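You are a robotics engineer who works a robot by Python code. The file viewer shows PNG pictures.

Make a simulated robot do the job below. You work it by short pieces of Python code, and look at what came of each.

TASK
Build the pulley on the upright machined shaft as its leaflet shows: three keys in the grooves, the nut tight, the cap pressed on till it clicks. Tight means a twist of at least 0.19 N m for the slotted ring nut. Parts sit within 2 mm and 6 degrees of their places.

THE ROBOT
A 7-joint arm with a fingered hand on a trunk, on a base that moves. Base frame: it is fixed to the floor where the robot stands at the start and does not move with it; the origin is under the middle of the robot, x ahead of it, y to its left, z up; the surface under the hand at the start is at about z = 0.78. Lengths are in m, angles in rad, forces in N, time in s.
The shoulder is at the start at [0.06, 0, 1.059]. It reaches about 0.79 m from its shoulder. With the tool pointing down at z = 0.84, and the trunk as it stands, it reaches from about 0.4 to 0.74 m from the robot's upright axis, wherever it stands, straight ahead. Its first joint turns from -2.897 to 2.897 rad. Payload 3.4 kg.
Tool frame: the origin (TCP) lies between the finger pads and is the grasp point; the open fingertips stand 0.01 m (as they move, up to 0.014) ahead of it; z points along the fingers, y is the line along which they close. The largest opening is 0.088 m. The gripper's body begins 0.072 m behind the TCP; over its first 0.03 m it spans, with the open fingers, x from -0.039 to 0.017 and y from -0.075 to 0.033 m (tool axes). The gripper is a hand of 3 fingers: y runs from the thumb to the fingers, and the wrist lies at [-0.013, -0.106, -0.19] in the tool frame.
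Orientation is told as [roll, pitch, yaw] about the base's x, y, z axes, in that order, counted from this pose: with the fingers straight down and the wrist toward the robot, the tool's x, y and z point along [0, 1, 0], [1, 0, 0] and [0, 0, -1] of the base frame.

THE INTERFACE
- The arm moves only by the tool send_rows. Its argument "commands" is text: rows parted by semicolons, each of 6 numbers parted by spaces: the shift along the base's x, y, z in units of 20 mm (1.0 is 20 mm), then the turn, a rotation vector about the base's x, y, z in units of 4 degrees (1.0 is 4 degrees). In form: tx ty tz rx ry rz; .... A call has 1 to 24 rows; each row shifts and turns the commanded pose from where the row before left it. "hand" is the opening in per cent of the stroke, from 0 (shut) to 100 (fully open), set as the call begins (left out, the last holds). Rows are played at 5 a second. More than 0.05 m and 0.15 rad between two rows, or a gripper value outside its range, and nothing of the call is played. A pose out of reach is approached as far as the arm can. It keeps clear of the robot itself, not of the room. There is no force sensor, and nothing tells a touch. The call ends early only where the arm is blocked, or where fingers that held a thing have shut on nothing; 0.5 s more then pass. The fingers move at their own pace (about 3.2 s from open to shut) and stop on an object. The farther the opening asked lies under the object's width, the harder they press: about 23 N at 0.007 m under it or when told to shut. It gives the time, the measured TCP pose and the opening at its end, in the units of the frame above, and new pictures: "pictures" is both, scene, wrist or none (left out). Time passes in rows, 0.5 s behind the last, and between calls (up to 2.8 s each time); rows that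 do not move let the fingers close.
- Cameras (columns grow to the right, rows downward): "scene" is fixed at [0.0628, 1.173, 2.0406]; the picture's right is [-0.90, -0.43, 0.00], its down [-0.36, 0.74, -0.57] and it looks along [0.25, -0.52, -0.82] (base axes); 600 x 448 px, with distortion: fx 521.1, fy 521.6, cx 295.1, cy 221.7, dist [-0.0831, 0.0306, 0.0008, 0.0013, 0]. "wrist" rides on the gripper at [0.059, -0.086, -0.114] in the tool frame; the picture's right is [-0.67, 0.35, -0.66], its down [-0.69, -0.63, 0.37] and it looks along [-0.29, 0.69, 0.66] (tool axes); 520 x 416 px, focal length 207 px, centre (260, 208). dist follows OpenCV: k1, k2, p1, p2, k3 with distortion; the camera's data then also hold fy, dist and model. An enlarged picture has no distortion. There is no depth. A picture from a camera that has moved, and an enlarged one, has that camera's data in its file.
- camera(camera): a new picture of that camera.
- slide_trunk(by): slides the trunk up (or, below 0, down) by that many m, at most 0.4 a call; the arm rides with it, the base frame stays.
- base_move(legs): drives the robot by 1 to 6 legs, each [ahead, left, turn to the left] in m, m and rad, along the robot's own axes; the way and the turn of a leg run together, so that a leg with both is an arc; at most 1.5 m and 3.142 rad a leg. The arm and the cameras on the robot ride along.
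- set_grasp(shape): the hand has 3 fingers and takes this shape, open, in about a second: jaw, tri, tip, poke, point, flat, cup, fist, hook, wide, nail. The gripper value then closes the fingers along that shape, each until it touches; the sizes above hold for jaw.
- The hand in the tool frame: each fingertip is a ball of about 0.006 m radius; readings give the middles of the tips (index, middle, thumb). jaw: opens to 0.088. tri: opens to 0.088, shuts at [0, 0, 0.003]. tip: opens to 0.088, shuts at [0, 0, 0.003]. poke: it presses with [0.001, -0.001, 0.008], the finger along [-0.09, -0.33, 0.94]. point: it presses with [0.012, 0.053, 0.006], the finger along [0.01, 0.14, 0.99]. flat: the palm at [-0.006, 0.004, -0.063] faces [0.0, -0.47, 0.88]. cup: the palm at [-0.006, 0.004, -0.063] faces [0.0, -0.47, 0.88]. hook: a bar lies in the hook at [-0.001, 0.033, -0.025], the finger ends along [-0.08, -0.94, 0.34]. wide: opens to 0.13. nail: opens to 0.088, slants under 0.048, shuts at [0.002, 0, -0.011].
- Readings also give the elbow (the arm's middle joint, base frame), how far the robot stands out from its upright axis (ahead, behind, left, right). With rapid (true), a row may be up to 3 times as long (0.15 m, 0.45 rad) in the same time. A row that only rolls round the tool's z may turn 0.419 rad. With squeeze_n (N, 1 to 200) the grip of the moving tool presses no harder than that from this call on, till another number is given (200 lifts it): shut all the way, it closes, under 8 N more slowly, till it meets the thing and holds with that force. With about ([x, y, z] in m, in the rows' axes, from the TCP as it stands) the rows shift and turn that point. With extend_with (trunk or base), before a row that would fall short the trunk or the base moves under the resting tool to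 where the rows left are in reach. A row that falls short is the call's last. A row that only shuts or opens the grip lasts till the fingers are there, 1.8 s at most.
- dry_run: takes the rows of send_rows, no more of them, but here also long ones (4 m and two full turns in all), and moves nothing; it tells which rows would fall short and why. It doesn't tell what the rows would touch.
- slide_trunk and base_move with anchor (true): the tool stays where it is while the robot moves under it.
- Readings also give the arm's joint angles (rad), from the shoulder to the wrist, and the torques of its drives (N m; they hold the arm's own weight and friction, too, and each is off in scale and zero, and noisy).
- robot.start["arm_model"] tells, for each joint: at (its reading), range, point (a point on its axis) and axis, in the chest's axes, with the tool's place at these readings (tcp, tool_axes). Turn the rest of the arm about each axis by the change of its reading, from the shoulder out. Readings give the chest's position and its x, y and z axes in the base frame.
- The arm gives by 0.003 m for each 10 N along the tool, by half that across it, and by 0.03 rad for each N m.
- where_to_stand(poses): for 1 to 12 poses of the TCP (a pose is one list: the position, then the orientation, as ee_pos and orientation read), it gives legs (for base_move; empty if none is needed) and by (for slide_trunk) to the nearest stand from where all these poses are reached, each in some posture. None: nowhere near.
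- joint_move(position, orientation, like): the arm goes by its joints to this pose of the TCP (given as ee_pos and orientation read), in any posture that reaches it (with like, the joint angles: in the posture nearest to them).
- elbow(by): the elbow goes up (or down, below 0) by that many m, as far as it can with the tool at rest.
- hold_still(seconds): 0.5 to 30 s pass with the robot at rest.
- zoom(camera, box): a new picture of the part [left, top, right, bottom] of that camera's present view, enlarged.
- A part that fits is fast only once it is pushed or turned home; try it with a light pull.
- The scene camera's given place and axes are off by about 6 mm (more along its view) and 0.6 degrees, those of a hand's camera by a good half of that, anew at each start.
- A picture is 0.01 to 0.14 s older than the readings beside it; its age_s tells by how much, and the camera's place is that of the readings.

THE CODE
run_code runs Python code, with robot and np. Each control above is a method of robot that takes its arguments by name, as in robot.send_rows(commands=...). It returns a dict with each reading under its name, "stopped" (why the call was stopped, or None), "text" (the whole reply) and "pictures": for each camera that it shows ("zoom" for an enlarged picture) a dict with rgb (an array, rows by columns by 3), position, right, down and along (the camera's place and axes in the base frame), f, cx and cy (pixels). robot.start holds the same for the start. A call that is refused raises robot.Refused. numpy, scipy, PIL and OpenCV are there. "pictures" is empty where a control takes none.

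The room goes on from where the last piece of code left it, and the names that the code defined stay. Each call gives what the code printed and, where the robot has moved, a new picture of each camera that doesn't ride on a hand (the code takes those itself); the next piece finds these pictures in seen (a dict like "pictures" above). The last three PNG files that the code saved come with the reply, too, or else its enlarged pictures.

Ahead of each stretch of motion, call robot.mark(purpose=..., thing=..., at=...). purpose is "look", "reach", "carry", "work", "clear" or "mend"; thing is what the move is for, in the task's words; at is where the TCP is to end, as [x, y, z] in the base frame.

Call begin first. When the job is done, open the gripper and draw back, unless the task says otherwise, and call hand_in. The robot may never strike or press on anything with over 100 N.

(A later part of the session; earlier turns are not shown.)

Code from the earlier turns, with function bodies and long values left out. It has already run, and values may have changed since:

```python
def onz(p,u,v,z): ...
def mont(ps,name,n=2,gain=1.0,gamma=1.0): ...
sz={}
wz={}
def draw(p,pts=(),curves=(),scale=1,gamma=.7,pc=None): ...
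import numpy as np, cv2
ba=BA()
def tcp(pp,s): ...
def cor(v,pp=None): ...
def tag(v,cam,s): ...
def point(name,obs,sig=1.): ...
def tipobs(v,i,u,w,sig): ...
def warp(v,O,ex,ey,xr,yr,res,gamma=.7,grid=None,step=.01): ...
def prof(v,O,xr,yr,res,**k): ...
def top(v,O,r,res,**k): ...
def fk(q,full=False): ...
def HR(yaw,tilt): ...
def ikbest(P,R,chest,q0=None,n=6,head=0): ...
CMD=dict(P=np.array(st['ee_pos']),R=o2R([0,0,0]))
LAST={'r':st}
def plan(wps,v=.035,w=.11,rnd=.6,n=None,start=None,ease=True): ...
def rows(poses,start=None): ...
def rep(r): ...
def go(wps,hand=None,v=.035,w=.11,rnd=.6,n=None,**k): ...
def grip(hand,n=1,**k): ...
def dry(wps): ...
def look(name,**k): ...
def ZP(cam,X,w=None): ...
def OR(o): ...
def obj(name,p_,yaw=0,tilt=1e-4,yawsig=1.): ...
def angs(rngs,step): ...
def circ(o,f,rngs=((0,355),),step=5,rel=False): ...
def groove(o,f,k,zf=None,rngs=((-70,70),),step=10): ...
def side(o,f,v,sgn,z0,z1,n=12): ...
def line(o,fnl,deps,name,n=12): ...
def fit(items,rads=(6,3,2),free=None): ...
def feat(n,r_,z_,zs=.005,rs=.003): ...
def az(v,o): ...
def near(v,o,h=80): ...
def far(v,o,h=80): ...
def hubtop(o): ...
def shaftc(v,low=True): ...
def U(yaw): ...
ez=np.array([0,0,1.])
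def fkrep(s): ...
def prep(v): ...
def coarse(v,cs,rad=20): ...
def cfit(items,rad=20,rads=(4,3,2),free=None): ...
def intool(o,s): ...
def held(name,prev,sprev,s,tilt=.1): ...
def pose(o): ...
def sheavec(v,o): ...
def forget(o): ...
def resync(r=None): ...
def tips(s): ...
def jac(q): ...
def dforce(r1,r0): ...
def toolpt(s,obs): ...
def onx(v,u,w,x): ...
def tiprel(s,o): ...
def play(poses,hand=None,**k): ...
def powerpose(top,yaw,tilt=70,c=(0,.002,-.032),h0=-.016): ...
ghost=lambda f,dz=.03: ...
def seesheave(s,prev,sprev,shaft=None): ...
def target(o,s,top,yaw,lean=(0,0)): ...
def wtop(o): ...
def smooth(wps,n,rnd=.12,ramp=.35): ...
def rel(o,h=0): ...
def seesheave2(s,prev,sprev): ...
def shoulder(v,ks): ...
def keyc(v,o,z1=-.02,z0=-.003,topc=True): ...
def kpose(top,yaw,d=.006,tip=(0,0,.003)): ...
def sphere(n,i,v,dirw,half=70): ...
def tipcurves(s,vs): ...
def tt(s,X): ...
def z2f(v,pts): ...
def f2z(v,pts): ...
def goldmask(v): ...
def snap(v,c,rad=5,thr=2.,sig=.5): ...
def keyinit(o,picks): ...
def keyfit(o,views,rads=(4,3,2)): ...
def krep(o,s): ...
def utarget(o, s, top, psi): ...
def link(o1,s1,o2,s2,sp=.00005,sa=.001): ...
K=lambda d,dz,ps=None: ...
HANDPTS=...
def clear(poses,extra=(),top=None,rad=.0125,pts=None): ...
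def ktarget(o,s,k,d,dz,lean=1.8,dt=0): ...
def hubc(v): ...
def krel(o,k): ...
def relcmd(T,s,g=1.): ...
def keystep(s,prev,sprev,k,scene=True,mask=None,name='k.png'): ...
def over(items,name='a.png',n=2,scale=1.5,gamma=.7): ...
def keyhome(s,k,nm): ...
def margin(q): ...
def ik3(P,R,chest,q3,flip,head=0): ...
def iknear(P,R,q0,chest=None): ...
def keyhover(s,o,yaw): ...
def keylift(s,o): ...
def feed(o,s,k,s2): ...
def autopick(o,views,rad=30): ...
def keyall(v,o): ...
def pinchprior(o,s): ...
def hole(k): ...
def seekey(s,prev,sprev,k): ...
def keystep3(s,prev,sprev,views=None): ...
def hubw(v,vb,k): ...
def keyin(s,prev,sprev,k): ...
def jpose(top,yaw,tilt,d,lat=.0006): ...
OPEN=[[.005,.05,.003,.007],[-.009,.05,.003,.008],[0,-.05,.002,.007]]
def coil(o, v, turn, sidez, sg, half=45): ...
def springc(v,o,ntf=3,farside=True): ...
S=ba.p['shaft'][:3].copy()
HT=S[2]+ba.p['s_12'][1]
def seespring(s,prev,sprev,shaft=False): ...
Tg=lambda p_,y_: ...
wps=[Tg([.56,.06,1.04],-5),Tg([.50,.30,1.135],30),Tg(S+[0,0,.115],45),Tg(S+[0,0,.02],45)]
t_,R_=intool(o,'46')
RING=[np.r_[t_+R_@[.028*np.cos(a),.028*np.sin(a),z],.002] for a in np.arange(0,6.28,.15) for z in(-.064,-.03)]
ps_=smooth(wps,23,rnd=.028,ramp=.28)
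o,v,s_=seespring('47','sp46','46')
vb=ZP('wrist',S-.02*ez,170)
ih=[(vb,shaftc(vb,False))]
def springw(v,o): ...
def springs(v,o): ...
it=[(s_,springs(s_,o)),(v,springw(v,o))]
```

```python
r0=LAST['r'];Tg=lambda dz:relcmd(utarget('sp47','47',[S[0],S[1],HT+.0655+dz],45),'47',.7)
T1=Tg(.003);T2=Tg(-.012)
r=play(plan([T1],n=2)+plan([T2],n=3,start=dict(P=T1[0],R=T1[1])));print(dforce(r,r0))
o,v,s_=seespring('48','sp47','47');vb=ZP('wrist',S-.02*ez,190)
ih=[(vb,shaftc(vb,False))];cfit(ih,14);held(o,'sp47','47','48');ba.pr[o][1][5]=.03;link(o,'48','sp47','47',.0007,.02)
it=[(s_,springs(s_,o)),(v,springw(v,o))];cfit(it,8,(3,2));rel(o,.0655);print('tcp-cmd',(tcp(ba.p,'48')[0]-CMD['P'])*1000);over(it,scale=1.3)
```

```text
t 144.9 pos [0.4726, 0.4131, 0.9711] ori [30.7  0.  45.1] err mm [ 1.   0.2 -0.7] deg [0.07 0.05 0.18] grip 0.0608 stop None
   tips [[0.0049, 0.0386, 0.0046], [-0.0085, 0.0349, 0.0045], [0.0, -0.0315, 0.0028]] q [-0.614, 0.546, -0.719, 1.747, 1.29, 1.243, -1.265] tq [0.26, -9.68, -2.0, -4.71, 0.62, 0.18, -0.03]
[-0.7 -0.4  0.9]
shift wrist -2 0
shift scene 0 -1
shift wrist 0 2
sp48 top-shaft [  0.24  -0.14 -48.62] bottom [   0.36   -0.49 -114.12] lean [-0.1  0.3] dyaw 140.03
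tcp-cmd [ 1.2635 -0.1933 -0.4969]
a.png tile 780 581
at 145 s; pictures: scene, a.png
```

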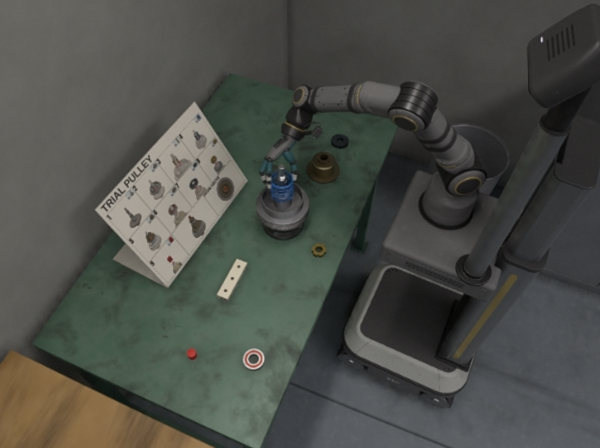

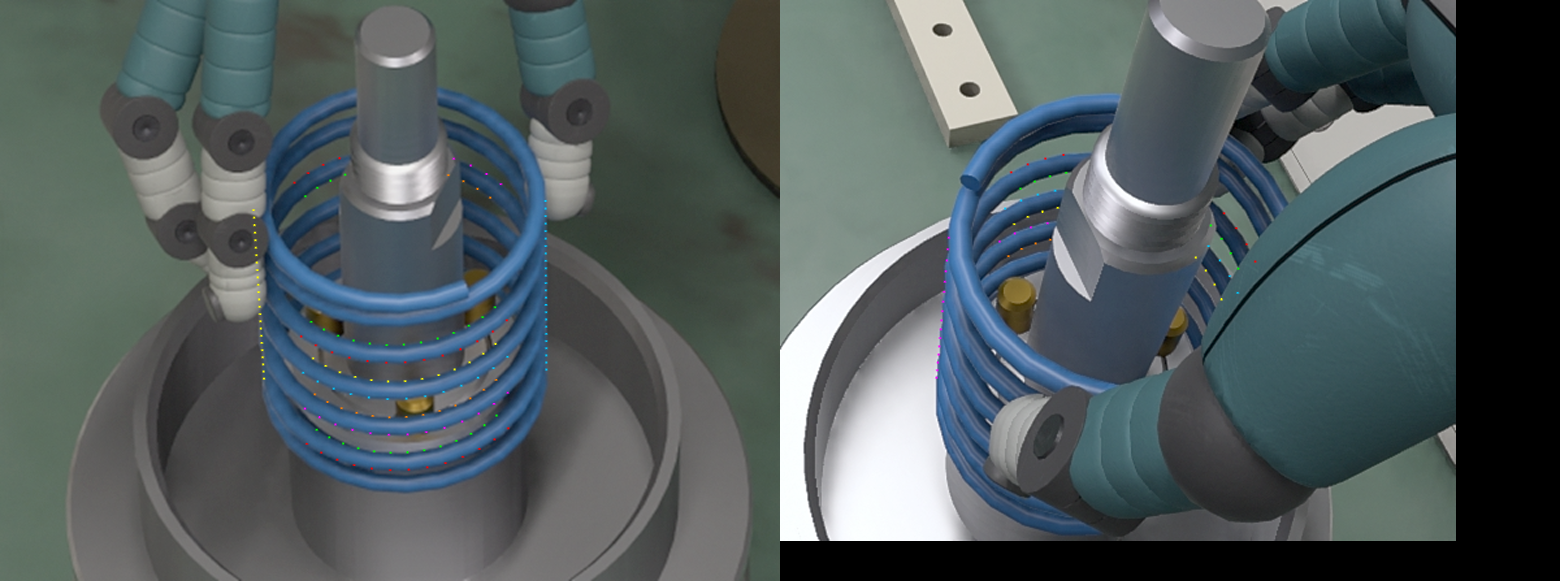

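```python
r=go([(CMD['P']-.0385*ez,None)],n=5);F=dforce(r,r0);print(F)
if F[2]<8:
    Pb=CMD['P']+.05*ez-.025*U(45)
    robot.mark(purpose='clear',thing='spring',at=Pb.tolist())
    r=grip(92)
    r=go([(Pb,None)],n=3)
look('49');o='sp49';obj(o,[S[0],S[1],HT+.0135],np.degrees(ba.p['sp48'][5]),.02,.03);s_=ZP('scene',ba.p[o][:3]-.02*ez,55);v=ZP('wrist',ba.p[o][:3],170)
it=[(s_,[x for x in[coil(o,s_,t,0,s) for t in range(2,4) for s in(1,-1)] if x]+[side(o,'p_out',s_,s,-.004,-.05,24) for s in(1,-1)])];cfit(it,10,(3,2));rel(o,.0655)
scv=ZP('scene',[.45,.183,.815],50)
over(it+[(v,[])],scale=1.3);print(ba.p['cover_top'])
mont([prof(scv,ba.p['cover_top'],(-.06,.06),(-.13,.03),.0002),draw(scv,scale=1.4)],'b.png')
```

```text
t 146.2 pos [0.4712, 0.4136, 0.9339] ori [30.7  0.  45.1] err mm [-0.4  0.7  0.6] deg [0.07 0.05 0.18] grip 0.0609 stop None
   tips [[0.0049, 0.0386, 0.0046], [-0.0085, 0.0349, 0.0045], [0.0, -0.0315, 0.0028]] q [-0.578, 0.616, -0.668, 1.777, 1.356, 1.204, -1.36] tq [-0.04, -9.2, -1.48, -4.32, 0.44, 0.15, -0.06]
[-0.3 -1.1  2.6]
t 147.5 pos [0.4712, 0.4138, 0.9335] ori [30.7  0.  45.1] err mm [-0.4  0.9  0.2] deg [0.07 0.05 0.18] grip 0.0801 stop None
   tips [[0.005, 0.0482, 0.0035], [-0.0093, 0.0456, 0.0024], [-0.0002, -0.0471, 0.0022]] q [-0.579, 0.616, -0.668, 1.777, 1.356, 1.204, -1.36] tq [0.14, -10.17, -2.13, -4.32, 0.44, 0.27, -0.02]
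t 148.6 pos [0.4901, 0.3943, 0.9832] ori [30.7  0.  45. ] err mm [ 0.8 -0.9 -0.1] deg [0.07 0.05 0.06] grip 0.08 stop None
   tips [[0.0054, 0.0465, 0.0028], [-0.0096, 0.047, 0.0033], [-0.0002, -0.0471, 0.0022]] q [-0.557, 0.59, -0.733, 1.649, 1.279, 1.312, -1.237] tq [0.32, -9.43, -1.89, -4.81, 0.53, 0.25, 0.03]
shift scene 2 0
sp49 top-shaft [ -1.7    2.17 -84.02] bottom [  -1.69    1.98 -149.52] lean [-0.01  0.16] dyaw 140.04
a.png tile 780 581
[0.4505 0.1828 0.8428]
b.png tile 840 800
at 149 s; pictures: scene, a.png, b.png
```

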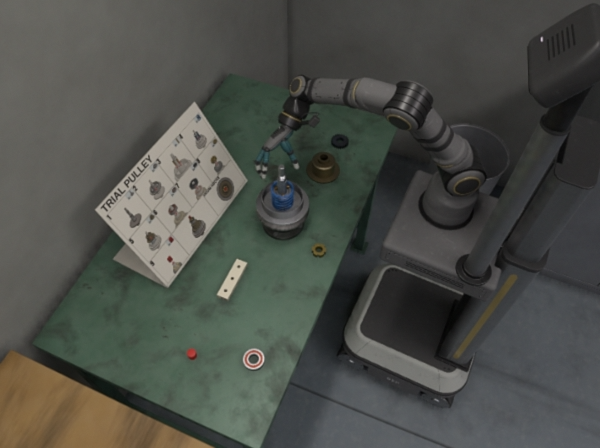

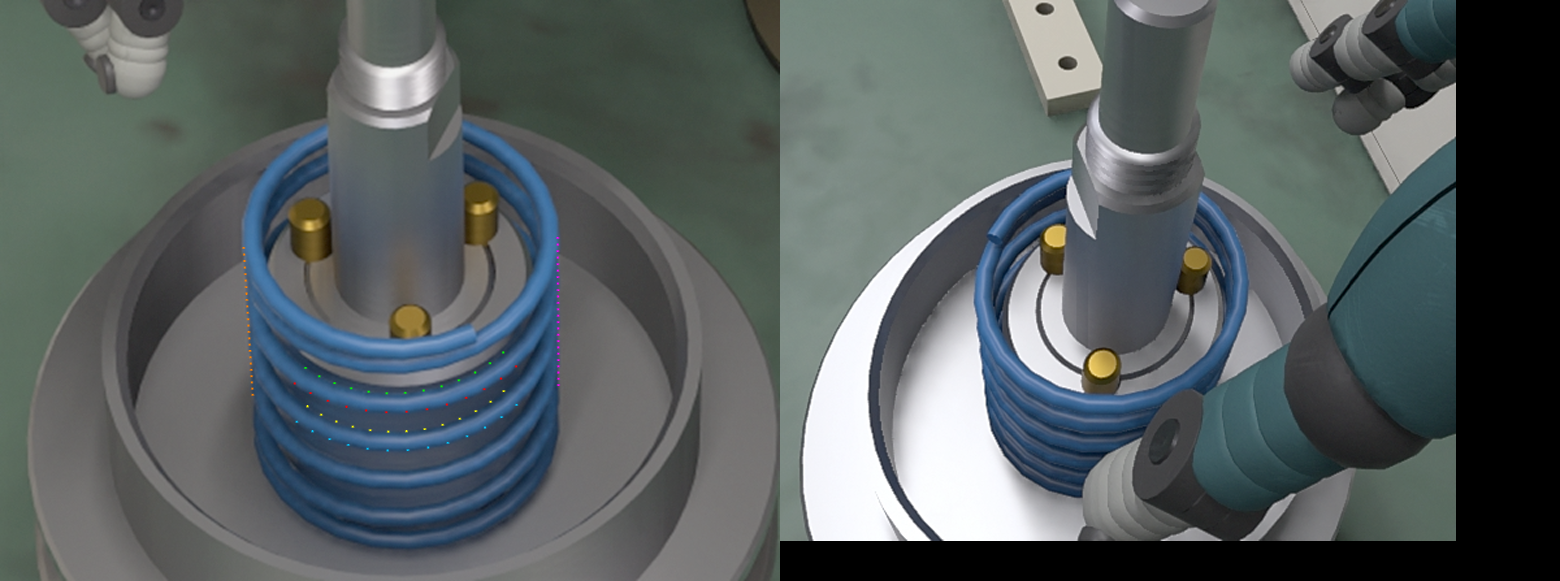

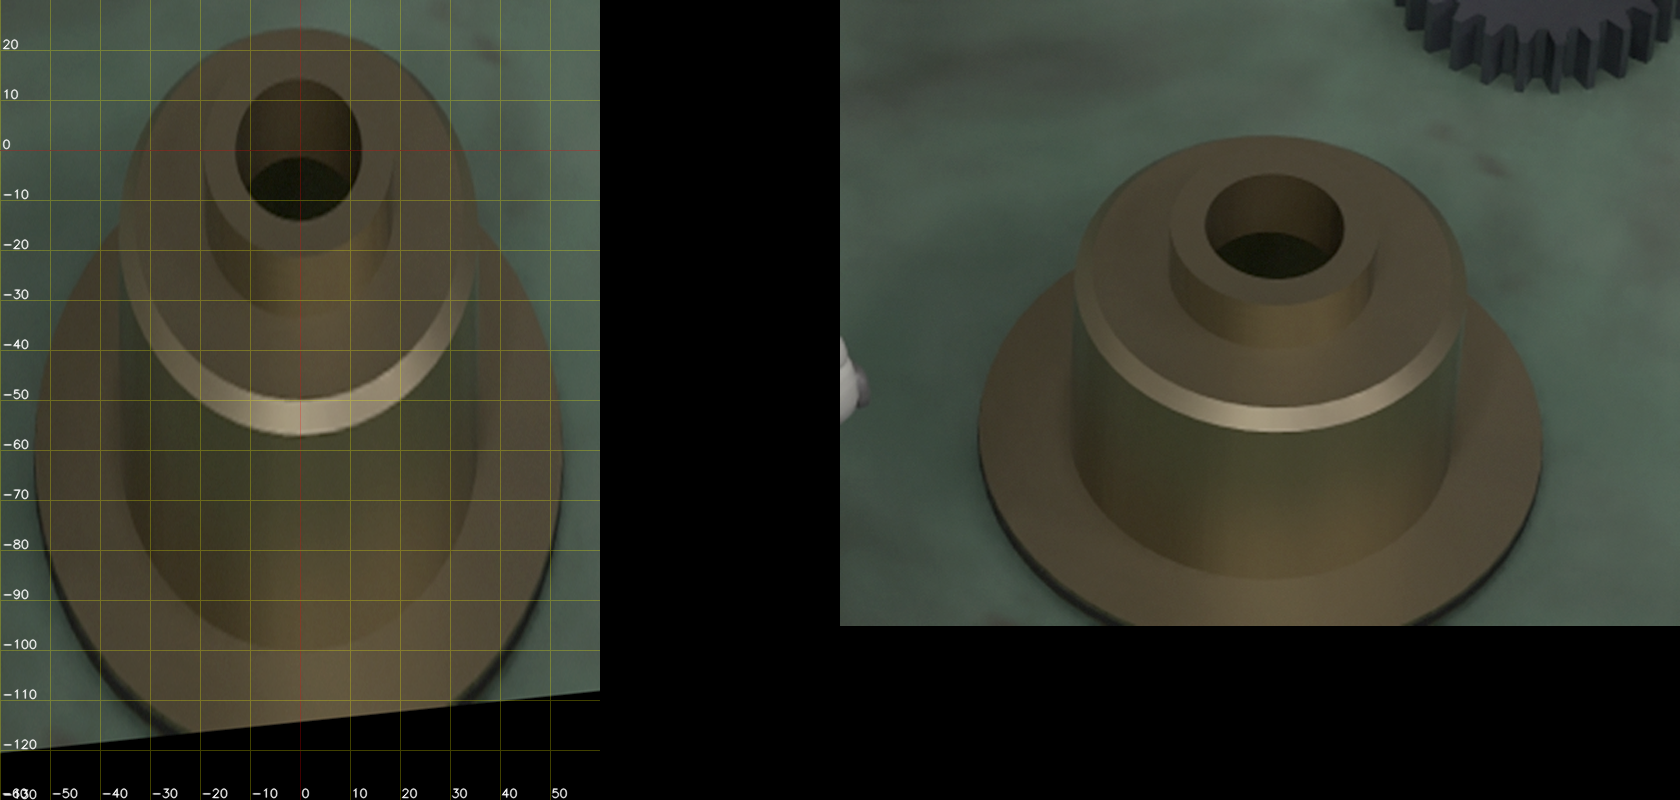

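```python
forget('sp49')
obj('cv',ba.p['cover_top']);feat('c_bore',12.7,0,1e-6);feat('c_boss',19,0,1e-6);feat('c_top',33,-12);feat('c_out',36,-15.3);feat('c_fl',52.8,-58.5);feat('c_bb',12.7,-15.5)
def covers(v,o,shaft=False):
    return [circ(o,'c_bore',near(v,o,100) if shaft else ((0,350),),10),circ(o,'c_top',near(v,o,60)),circ(o,'c_out',near(v,o,60)),circ(o,'c_fl',near(v,o,80))]+[side(o,'c_out',v,s,-.035,-.055) for s in(1,-1)]
it=[(scv,covers(scv,'cv')),(wz['cover'],[circ('cv','c_bore',step=10),circ('cv','c_top',far(wz['cover'],'cv'))])];fit(it,(3,2));pose('cv');ba.show('c_bore','c_top','c_out','c_fl')
Pg,Rg=jpose(ba.p['cv'][:3],35,32,.021)
robot.mark(purpose='reach',thing='spring cover',at=Pg.tolist())
ps_=smooth([([.515,.33,1.0],HR(43,32)),(Pg+.12*ez+[.01,.02,0],Rg),(Pg+.03*ez,Rg)],12,rnd=.08,ramp=.25);cl=clear(ps_,OPEN,pts=HANDPTS[4:]);print(cl);rr=dry(ps_+[(Pg,Rg)])
if 'every row' in rr['text']:
    r=play(ps_,hand=100,squeeze_n=200);look('50');v=ZP('wrist',ba.p['cv'][:3]-.01*ez,170);s_=ZP('scene',ba.p['cv'][:3]-.02*ez,60)
    def coverw(v,o,shaft=False):
        a=az(v,o);return [circ(o,'c_bore',((a-130,a-10),) if shaft else ((a-250,a-20),),10),circ(o,'c_boss',((a-130,a-30),),10),circ(o,'c_top',((a-150,a-50),)),circ(o,'c_fl',((a-120,a-50),))]
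    it=[(v,coverw(v,'cv'))];cfit(it,12,(3,2));over(it+[(s_,covers(s_,'cv'))],scale=1.3)
    d=jpose(ba.p['cv'][:3],35,32,.021)[0]-tcp(ba.p,'50')[0];print(d*1000)
```

```text
cv pos [450.83 182.71 842.77] axis lean x,y deg [-0. -0.] yaw 0.0 sd [ 0.24  0.26  0.41  0.01  0.01 57.  ]
c_bore [12.69 -0.  ] +- [0.06 0.  ]
c_top [ 32.97 -11.87] +- [0.08 0.23]
c_out [ 35.73 -15.39] +- [0.08 0.29]
c_fl [ 52.93 -56.89] +- [0.31 0.7 ]
[(32, 0), (40, 15), (56, 15), (73, 15), (75, 16), (78, 15), (87, 15), (99, 15), (106, 15), (112, 15), (117, 15), (119, 15)]
every row is in reach
fingertips at the last pose, as now bent (base frame): [[0.487, 0.214, 0.822], [0.494, 0.204, 0.814], [0.413, 0.156, 0.82]]
t 151.3 pos [0.454, 0.182, 0.8506] ori [32.3  0.2 35.1] err mm [ 2.4 -0.5 -1.2] deg [0.11 0.29 0.06] grip 0.0822 stop None
   tips [[0.0045, 0.0498, 0.0019], [-0.0085, 0.0499, 0.003], [-0.0004, -0.0502, 0.001]] q [-0.035, 0.932, -0.726, 1.681, 1.391, 1.477, -1.717] tq [0.29, -10.8, -2.94, -3.43, 0.31, 0.37, 0.03]
shift wrist 2 1
a.png tile 780 581
[ -1.9203   0.4113 -29.7062]
at 151 s; pictures: scene, a.png
```

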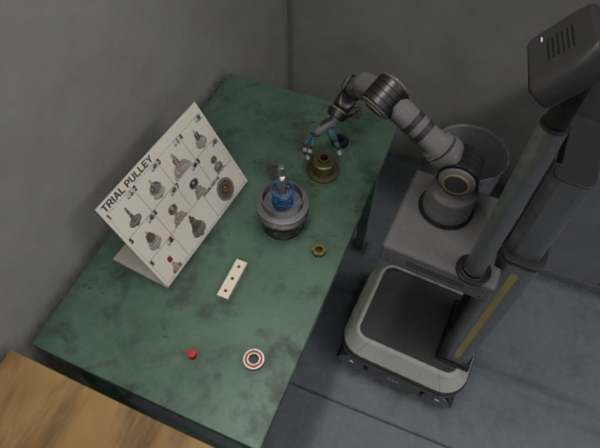

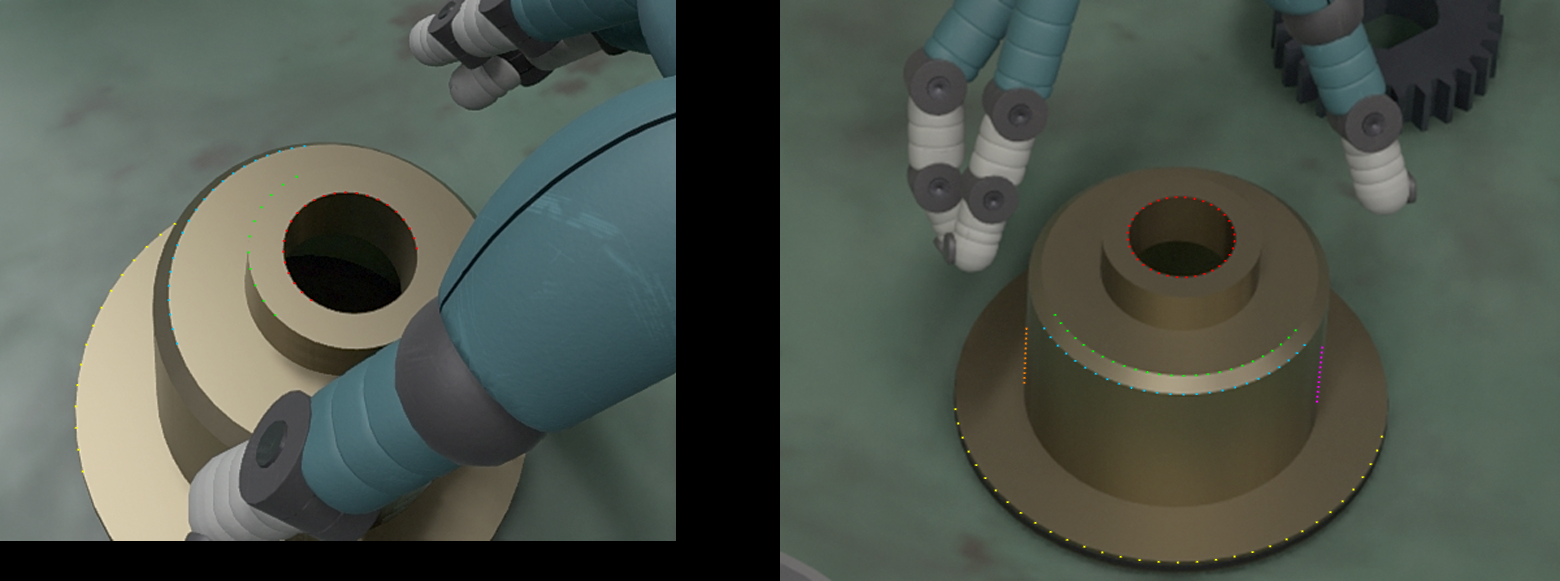

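```python
r=go([(CMD['P']+d*[.8,.8,1],None)],n=3);r0=r
r=grip(0,n=3)
robot.mark(purpose='carry',thing='spring cover',at=jpose([S[0],S[1],HT+.03],45,32,.021)[0].tolist())
r=go([(CMD['P']+.025*ez,None)],n=4);print(dforce(r,r0))
look('51');o='cv51';obj(o,ba.p['cv'][:3]+.024*ez,0,.1,1e-3);v=ZP('wrist',ba.p[o][:3]-.01*ez,170);s_=ZP('scene',ba.p[o][:3]-.025*ez,60)
def coverw(v,o,shaft=False):
    a=az(v,o);return [circ(o,'c_bore',((a-120,a-10),) if shaft else ((a-230,a-10),),10),circ(o,'c_boss',((a-80,a-10),),10),circ(o,'c_top',((a-150,a-30),)),circ(o,'c_fl',((a-100,a-40),))]
it=[(v,coverw(v,o)),(s_,covers(s_,o))];cfit(it,20,(5,3,2));pose(o);print(intool(o,'51')[0]);over(it,scale=1.3)
```

```text
t 152.4 pos [0.452, 0.1837, 0.8225] ori [32.   0.1 35.1] err mm [2.  0.9 0.4] deg [-0.04  0.11  0.12] grip 0.0822 stop None
   tips [[0.0045, 0.0498, 0.0019], [-0.0085, 0.0499, 0.003], [-0.0004, -0.0502, 0.001]] q [-0.009, 0.995, -0.684, 1.672, 1.424, 1.443, -1.766] tq [-0.33, -11.44, -2.83, -2.79, 0.33, 0.34, -0.01]
t 154.1 pos [0.4511, 0.1825, 0.8215] ori [32.   0.2 35.2] err mm [ 1.1 -0.3 -0.6] deg [-0.08  0.16  0.24] grip 0.0635 stop None
   tips [[0.0049, 0.0382, 0.0041], [-0.0105, 0.0373, 0.0027], [-0.0002, -0.0387, 0.0028]] q [-0.009, 0.993, -0.684, 1.674, 1.422, 1.443, -1.768] tq [-0.02, -12.07, -2.84, -3.81, 0.8, 0.33, -0.02]
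t 155.4 pos [0.4513, 0.1812, 0.847] ori [32.2  0.3 35.1] err mm [ 1.3 -1.6 -0.1] deg [-0.03  0.4   0.06] grip 0.0637 stop None
   tips [[0.0049, 0.0382, 0.0041], [-0.0098, 0.0384, 0.0025], [-0.0009, -0.0376, 0.0018]] q [-0.023, 0.925, -0.709, 1.693, 1.382, 1.461, -1.73] tq [0.16, -13.54, -3.11, -4.45, 0.82, 1.32, 0.09]
[-0.3  0.4 -7.3]
shift wrist 12 5
shift scene 1 -7
cv51 pos [451.8  179.91 866.44] axis lean x,y deg [ 0.44 -1.01] yaw 0.0 sd [0.28 0.47 0.57 0.17 0.13 0.06]
[ 0.0089  0.0003 -0.0172]
a.png tile 780 581
at 155 s; pictures: scene, a.png
```

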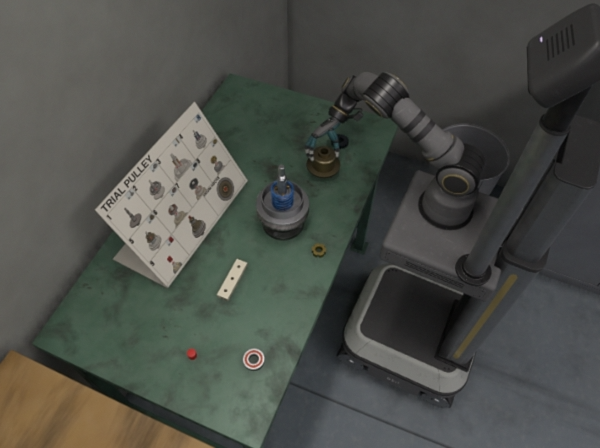

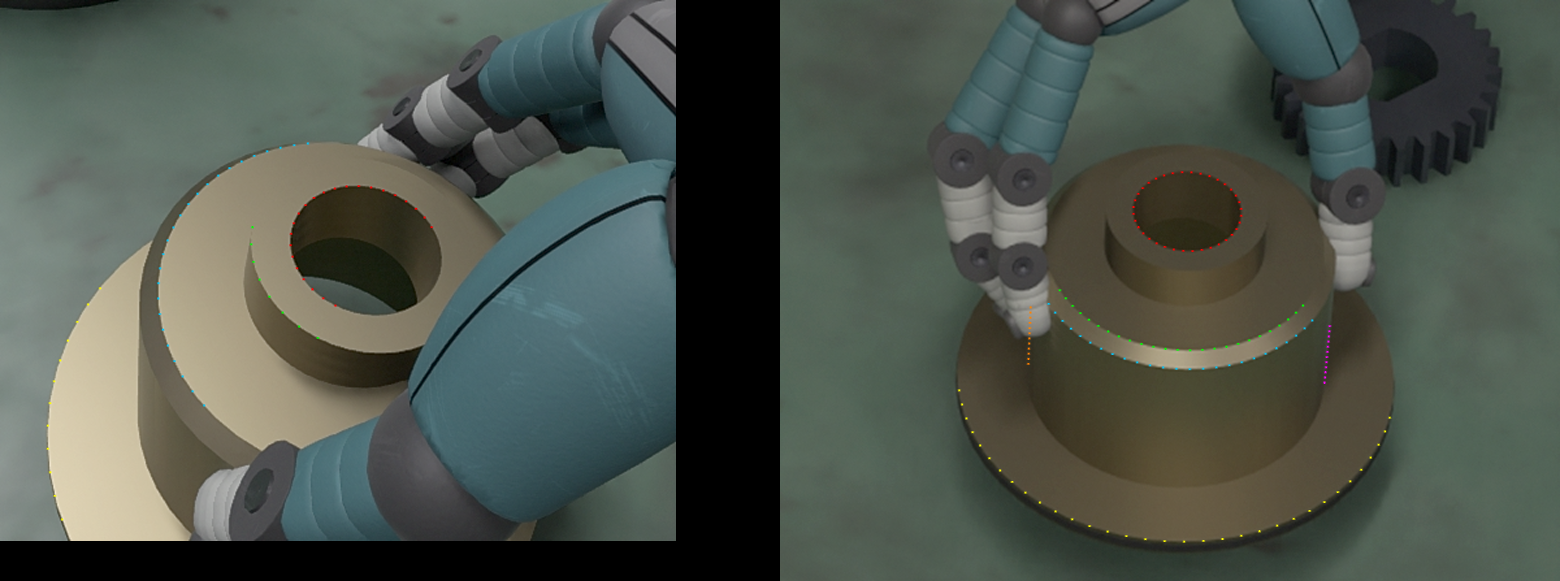

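```python
Tg=lambda p_,y_:utarget('cv51','51',p_,y_)
t_,R_=intool('cv51','51');RING=[np.r_[t_+R_@[r_*np.cos(a),r_*np.sin(a),-.061],.002] for a in np.arange(0,6.28,.1) for r_ in(.034,.044,.052)]
wps=[Tg([.455,.21,1.08],38),Tg([.468,.34,1.128],43),Tg(S+[-.001,0,.093],45),Tg(S+[-.001,0,-.008],45)]
ps_=smooth(wps,22,rnd=.03,ramp=.3);cl=clear(ps_,RING,pts=HANDPTS[4:13]);print(cl);rr=dry(ps_)
if 'every row' in rr['text'] and min(c[0] for c in cl)>10:
    r=play(ps_)
    def seepart(s,prev,sprev,wf,sf,h,wz=170,dz=-.025):
        look(s);o=prev[:2]+s;held(o,prev,sprev,s);v=ZP('wrist',ba.p[o][:3]+(S-ba.p[o][:3])*.3-.005*ez,wz);s_=ZP('scene',ba.p[o][:3]+dz*ez,55)
        ih=[(v,[circ('shaft','s_top',((az(v,'shaft')-250,az(v,'shaft')),),10),circ('shaft','s_8',((az(v,'shaft')-90,az(v,'shaft')),),10)])];cfit(ih,14,(3,2));held(o,prev,sprev,s)
        it=[(v,wf(v,o,True)),(s_,sf(s_,o,True))];cfit(it,14,(4,3,2));rel(o,h);print('tcp-cmd',(tcp(ba.p,s)[0]-CMD['P'])*1000,'in tool',intool(o,s)[0]*1000)
        over([(v,it[0][1]+ih[0][1]),it[1]],scale=1.4);return v,s_
    v,s_=seepart('52','cv51','51',coverw,covers,.0155)
```

```text
[(105, 56), (103, 56), (101, 56), (98, 56), (95, 56), (92, 56), (97, 53), (110, 53), (128, 53), (125, 53), (97, 53), (70, 53), (48, 53), (35, 53), (33, 46), (31, 48), (25, 21), (23, 192), (19, 192), (15, 0), (12, 0), (12, 0)]
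every row is in reach
fingertips at the last pose, as now bent (base frame): [[0.494, 0.447, 1.001], [0.504, 0.438, 0.994], [0.445, 0.389, 1.001]]
t 160.4 pos [0.473, 0.4157, 1.0016] ori [31.2  0.5 45. ] err mm [ 2.1  0.1 -1.2] deg [ 0.11 -0.01 -0.02] grip 0.0621 stop None
   tips [[0.0049, 0.0382, 0.0041], [-0.0088, 0.0388, 0.0028], [-0.0009, -0.0376, 0.0018]] q [-0.661, 0.499, -0.771, 1.714, 1.246, 1.278, -1.171] tq [-0.15, -12.77, -2.33, -6.53, 1.32, 0.65, 0.16]
shift wrist 3 4
shift wrist 0 -2
shift scene 1 -2
cv52 top-shaft [ 0.73  0.76 -8.6 ] bottom [  0.42   0.98 -24.09] lean [ 1.16 -0.81] dyaw 6.23
tcp-cmd [ 1.6523  0.8059 -0.7539] in tool [  8.8071   0.3902 -17.4274]
a.png tile 840 626
at 160 s; pictures: scene, a.png
```

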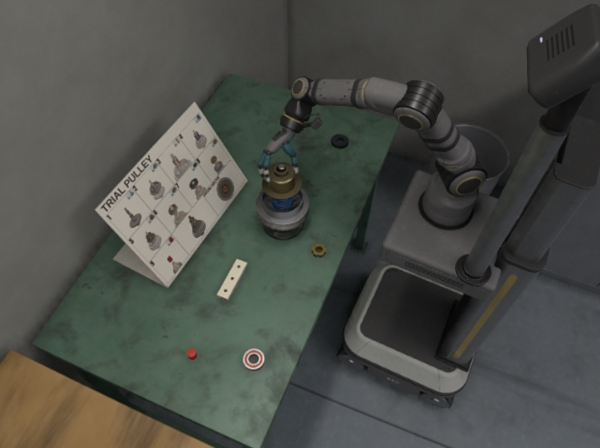

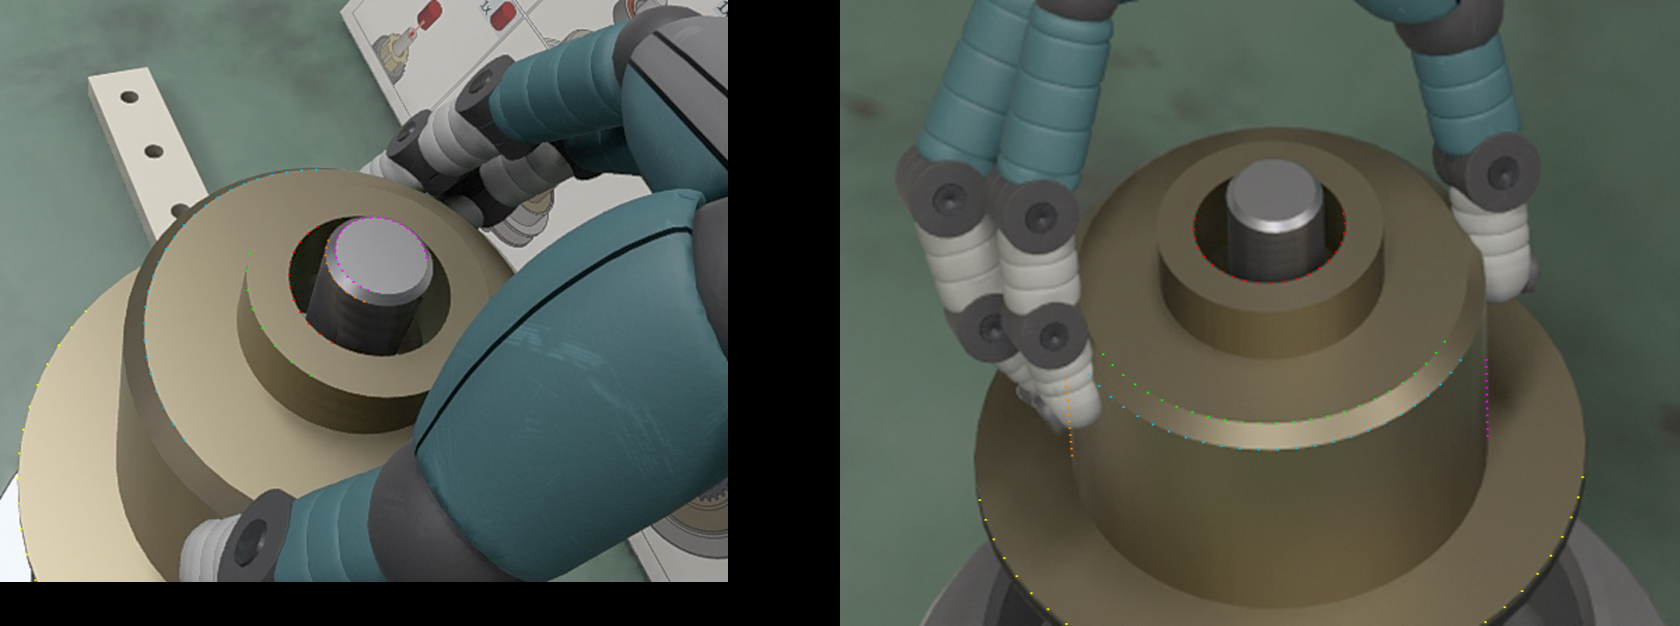

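```python
r0=LAST['r']
r=go([relcmd(utarget('cv52','52',S+[0,0,-.023],45),'52',.9)],n=3)
v,s_=seepart('53','cv52','52',coverw,covers,.0155,190)
b=rel('cv53',.0155)
if np.hypot(*b[:2])<.001:
    T1=relcmd(utarget('cv53','53',S+[0,0,-.027],45),'53');T2=relcmd(utarget('cv53','53',S+[0,0,-.036],45),'53')
    r=play([T1]+plan([T2],n=2,start=dict(P=T1[0],R=T1[1])));F=dforce(r,r0);print(F)
    if F[2]<4:
        r=go([(CMD['P']-.024*ez,None)],n=3);print(dforce(r,r0))
    v,s_=seepart('54','cv53','53',coverw,covers,.062,230)
```

```text
t 161.4 pos [0.472, 0.4159, 0.9874] ori [30.   0.4 44.9] err mm [ 1.3  1.2 -0.9] deg [ 0.06  0.24 -0.28] grip 0.0618 stop None
   tips [[0.0049, 0.0382, 0.0041], [-0.0088, 0.0388, 0.0028], [-0.0003, -0.0383, 0.0024]] q [-0.658, 0.51, -0.759, 1.74, 1.258, 1.244, -1.215] tq [0.24, -11.9, -2.35, -6.42, 1.36, 0.66, 0.09]
shift wrist -2 -2
shift wrist -1 0
shift scene 2 -4
cv53 top-shaft [ -0.21  -0.61 -22.28] bottom [ -0.34  -0.56 -37.78] lean [ 0.46 -0.18] dyaw 6.18
tcp-cmd [ 1.4193  0.4625 -0.682 ] in tool [  9.1344  -0.0685 -18.0592]
a.png tile 840 626
cv53 top-shaft [ -0.21  -0.61 -22.28] bottom [ -0.34  -0.56 -37.78] lean [ 0.46 -0.18] dyaw 6.18
t 162.3 pos [0.4712, 0.4165, 0.9737] ori [29.4  0.2 45.4] err mm [ 0.1  1.2 -0.9] deg [-0.05  0.17  0.03] grip 0.0618 stop None
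   tips [[0.0049, 0.0382, 0.0041], [-0.0088, 0.0388, 0.0028], [-0.0003, -0.0383, 0.0024]] q [-0.651, 0.529, -0.744, 1.758, 1.278, 1.225, -1.26] tq [0.25, -12.31, -2.16, -5.99, 1.37, 0.66, 0.07]
[0.2 0.1 0.8]
t 163.3 pos [0.4721, 0.4151, 0.9502] ori [29.4  0.2 45.4] err mm [ 1.  -0.2 -0.4] deg [-0.05  0.17  0.03] grip 0.0618 stop None
   tips [[0.0049, 0.0382, 0.0041], [-0.0088, 0.0388, 0.0028], [-0.0003, -0.0383, 0.0024]] q [-0.623, 0.576, -0.71, 1.773, 1.321, 1.204, -1.319] tq [-0.02, -12.74, -2.47, -5.83, 1.29, 0.72, 0.09]
[0.7 0.5 0.4]
shift wrist -2 1
shift wrist 0 0
shift scene -1 3
cv54 top-shaft [ -0.16   0.03 -60.06] bottom [  -0.16   -0.05 -122.06] lean [-0.    0.08] dyaw 6.68
tcp-cmd [ 1.1633 -0.0559 -0.1174] in tool [  9.0141   0.3816 -17.385 ]
a.png tile 840 626
at 163 s; pictures: scene, a.png
```

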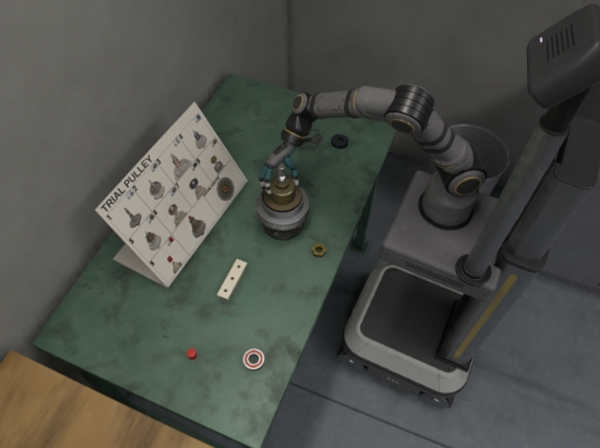

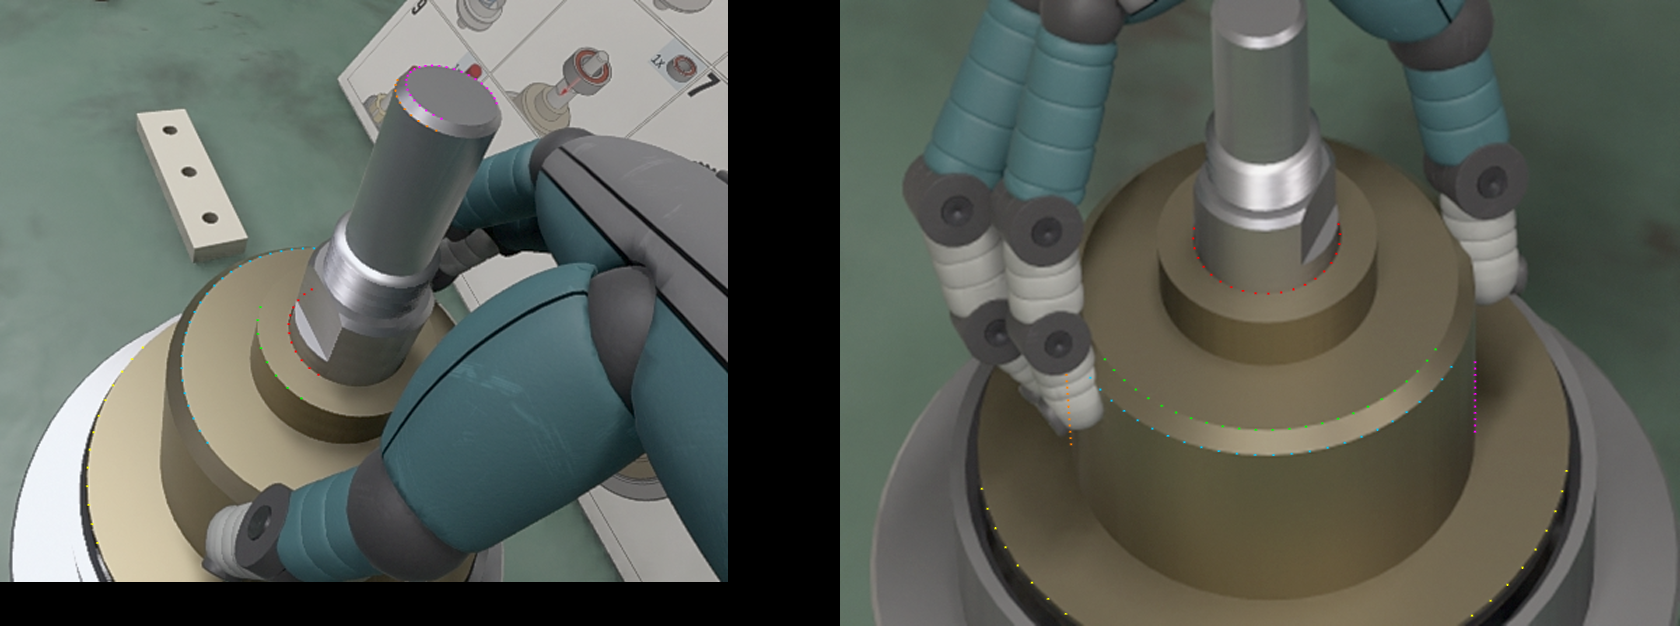

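```python
r=go([(CMD['P']-.0135*ez,None)],n=4);print(dforce(r,r0))
v,s_=seepart('55','cv54','54',coverw,covers,.062,260)
sb=ZP('scene',[.351,.819,.79],40);X=onz(cor(sz['bear']),305,671-447,.7955);print(X)
mont([prof(sb,X,(-.04,.04),(-.09,.08),.0002),top(sb,X,.04,.0001)],'b.png')
```

```text
t 164.3 pos [0.4713, 0.4145, 0.9394] ori [29.4  0.  45.4] err mm [ 0.2 -0.8  2.3] deg [0.11 0.01 0.03] grip 0.0619 stop None
   tips [[0.0057, 0.0384, 0.0039], [-0.0088, 0.0388, 0.0028], [0.0009, -0.0378, 0.0012]] q [-0.607, 0.599, -0.695, 1.777, 1.344, 1.197, -1.349] tq [0.47, -7.75, -1.62, -3.38, -0.11, 0.09, -0.06]
[2.3 1.2 9.6]
shift wrist -6 5
shift wrist -1 -2
shift scene -1 -1
cv55 top-shaft [ -0.09  -0.27 -69.13] bottom [  -0.13   -0.19 -131.13] lean [ 0.04 -0.07] dyaw 6.66
tcp-cmd [ 1.3869 -0.6207  3.2828] in tool [  9.7739   0.4628 -18.135 ]
a.png tile 840 626
[0.3481 0.8197 0.7955]
b.png tile 800 850
at 164 s; pictures: scene, a.png, b.png
```

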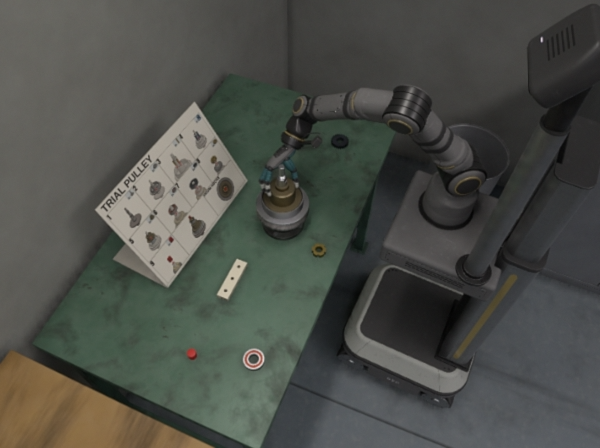

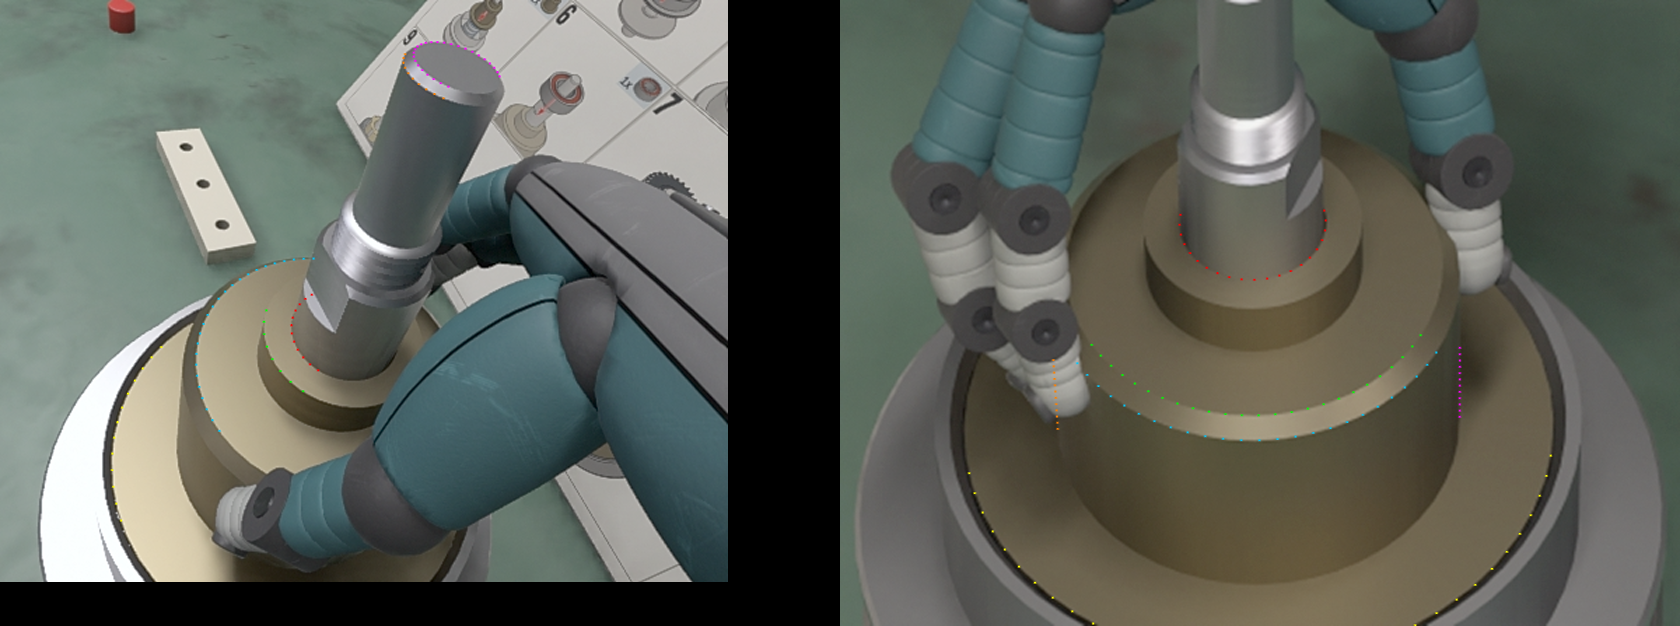

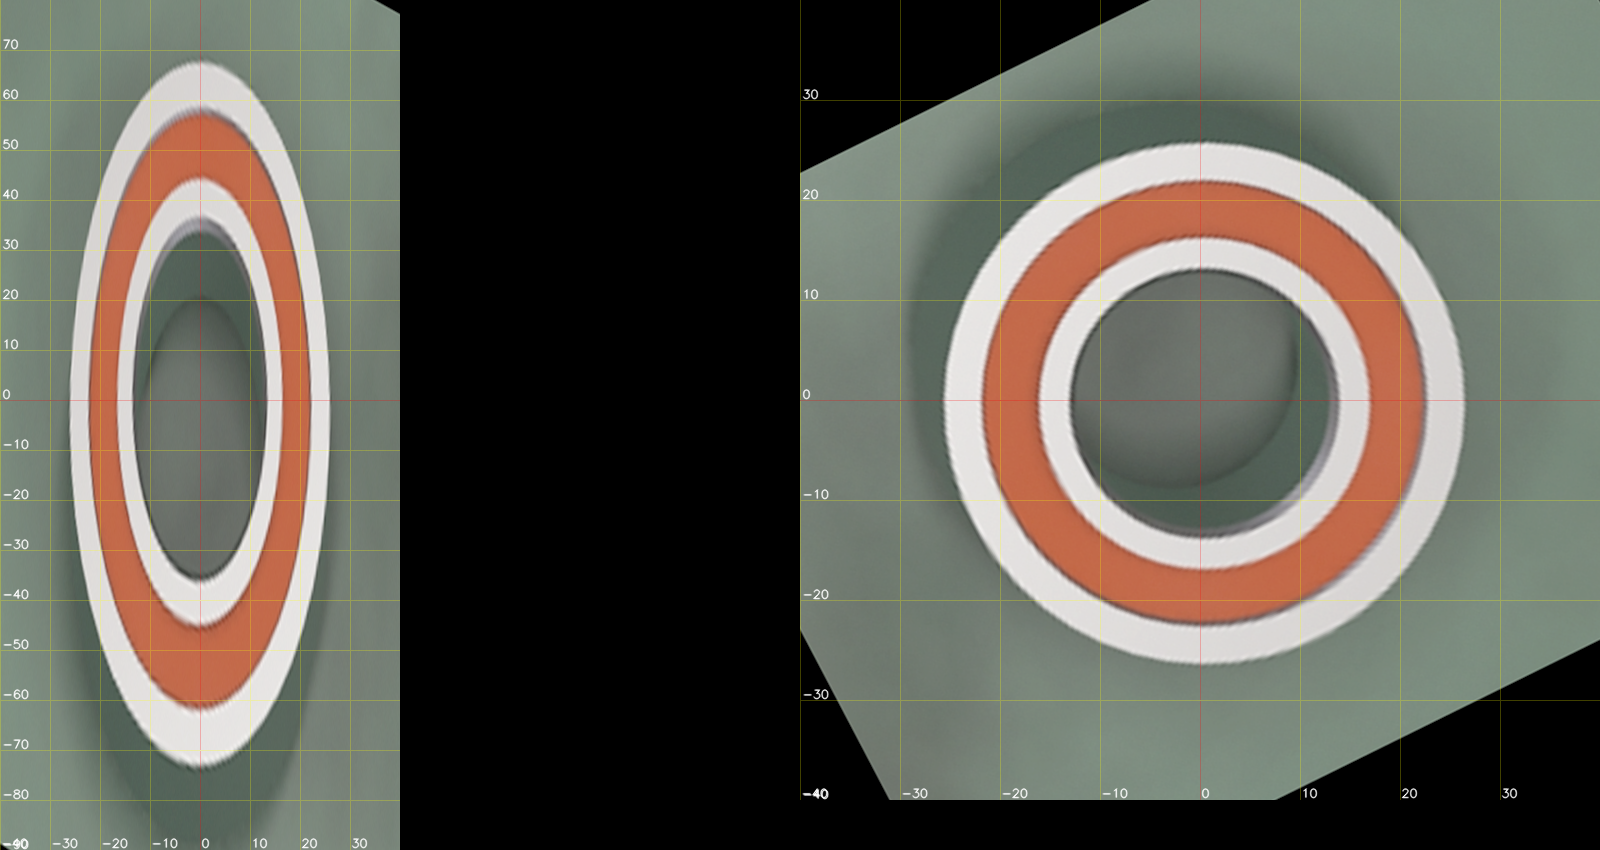

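```python
obj('be',X+[.0004,-.0002,-.0003]);feat('b_out',26,0,1e-6);feat('b_in',13.5,0,1e-6);feat('b_s1',16.6,0,1e-6);feat('b_s2',22.3,0,1e-6)
def bears(v,o,shaft=False):
    rg=near(v,o,115) if shaft else ((0,355),)
    return [circ(o,f,rg) for f in('b_out','b_in','b_s2')]+[circ(o,'b_s1',((az(v,o)+60,az(v,o)+120),(az(v,o)-120,az(v,o)-60)))]
def bearw(v,o,shaft=False):
    a=az(v,o);return [circ(o,'b_out',((a-150,a-30),)),circ(o,'b_s2',((a-150,a-30),)),circ(o,'b_in',((a-110 if shaft else a-200,a-20),)),circ(o,'b_s1',((a-130,a-70),))]
fit([(sb,bears(sb,'be'))],(3,2));ba.obs('z_be',lambda pp:(pp['be'][2:3]-.7952)/.0004,['be'],0);ba.solve();pose('be')
Pg,Rg=jpose(ba.p['be'][:3],45,12,.003,-.0003)
robot.mark(purpose='clear',thing='spring cover',at=(CMD['P']+.125*ez).tolist())
r=grip(100)
r=go([(CMD['P']+.125*ez-.005*U(45),HR(45,28))])
look('56');o='cv56';obj(o,ba.p['cv55'][:3],0,.02,1e-3);v=ZP('wrist',S-.04*ez,140);s_=ZP('scene',S-.08*ez,55)
ba.obs('cv56.ax',lambda pp:(pp['cv56'][:2]-pp['shaft'][:2])/.0002,['cv56','shaft'],0)
it=[(s_,covers(s_,o,True))];cfit(it,10,(3,2));rel(o,.062);over(it+[(v,[])],'b.png',scale=1.2)
ps_=smooth([([.44,.56,1.065],HR(45,20)),(Pg+.1*ez+[.01,-.03,0],Rg),(Pg+.02*ez,Rg)],17,rnd=.06,ramp=.22);cl=clear(ps_,OPEN,pts=HANDPTS[4:]);print(cl);rr=dry(ps_+[(Pg,Rg)])
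```

```text
be pos [348.58 819.37 795.2 ] axis lean x,y deg [-0.  0.] yaw 0.0 sd [ 0.34  0.36  0.4   0.01  0.01 57.  ]
t 165.8 pos [0.4715, 0.4155, 0.9368] ori [29.4  0.1 45.4] err mm [ 0.4  0.2 -0.3] deg [0.03 0.09 0.03] grip 0.0866 stop None
   tips [[0.0051, 0.0506, 0.002], [-0.0088, 0.0504, 0.0036], [0.0005, -0.05, 0.0004]] q [-0.607, 0.602, -0.691, 1.782, 1.346, 1.192, -1.356] tq [-0.1, -9.86, -2.07, -4.39, 0.45, 0.23, 0.0]
t 167.5 pos [0.4747, 0.412, 1.0617] ori [28.1 -0.1 44.7] err mm [ 0.1  0.3 -0.4] deg [ 0.09  0.01 -0.25] grip 0.0866 stop None
   tips [[0.0051, 0.0506, 0.002], [-0.0088, 0.0504, 0.0036], [0.0005, -0.05, 0.0004]] q [-0.705, 0.387, -0.817, 1.63, 1.119, 1.302, -1.033] tq [0.24, -8.29, -1.63, -5.3, 0.56, 0.13, -0.02]
shift scene 0 0
cv56 top-shaft [ -0.14  -0.1  -68.79] bottom [  -0.05   -0.31 -130.79] lean [-0.08  0.2 ] dyaw -3.6
b.png tile 720 536
[(43, 17), (39, 17), (49, 17), (73, 17), (103, 11), (110, 11), (118, 11), (131, 11), (146, 13), (160, 13), (180, 13), (203, 13), (220, 13), (221, 13), (219, 13), (218, 13), (219, 13)]
every row is in reach
fingertips at the last pose, as now bent (base frame): [[0.381, 0.859, 0.791], [0.391, 0.849, 0.788], [0.313, 0.784, 0.791]]
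at 167 s; pictures: scene, b.png
```

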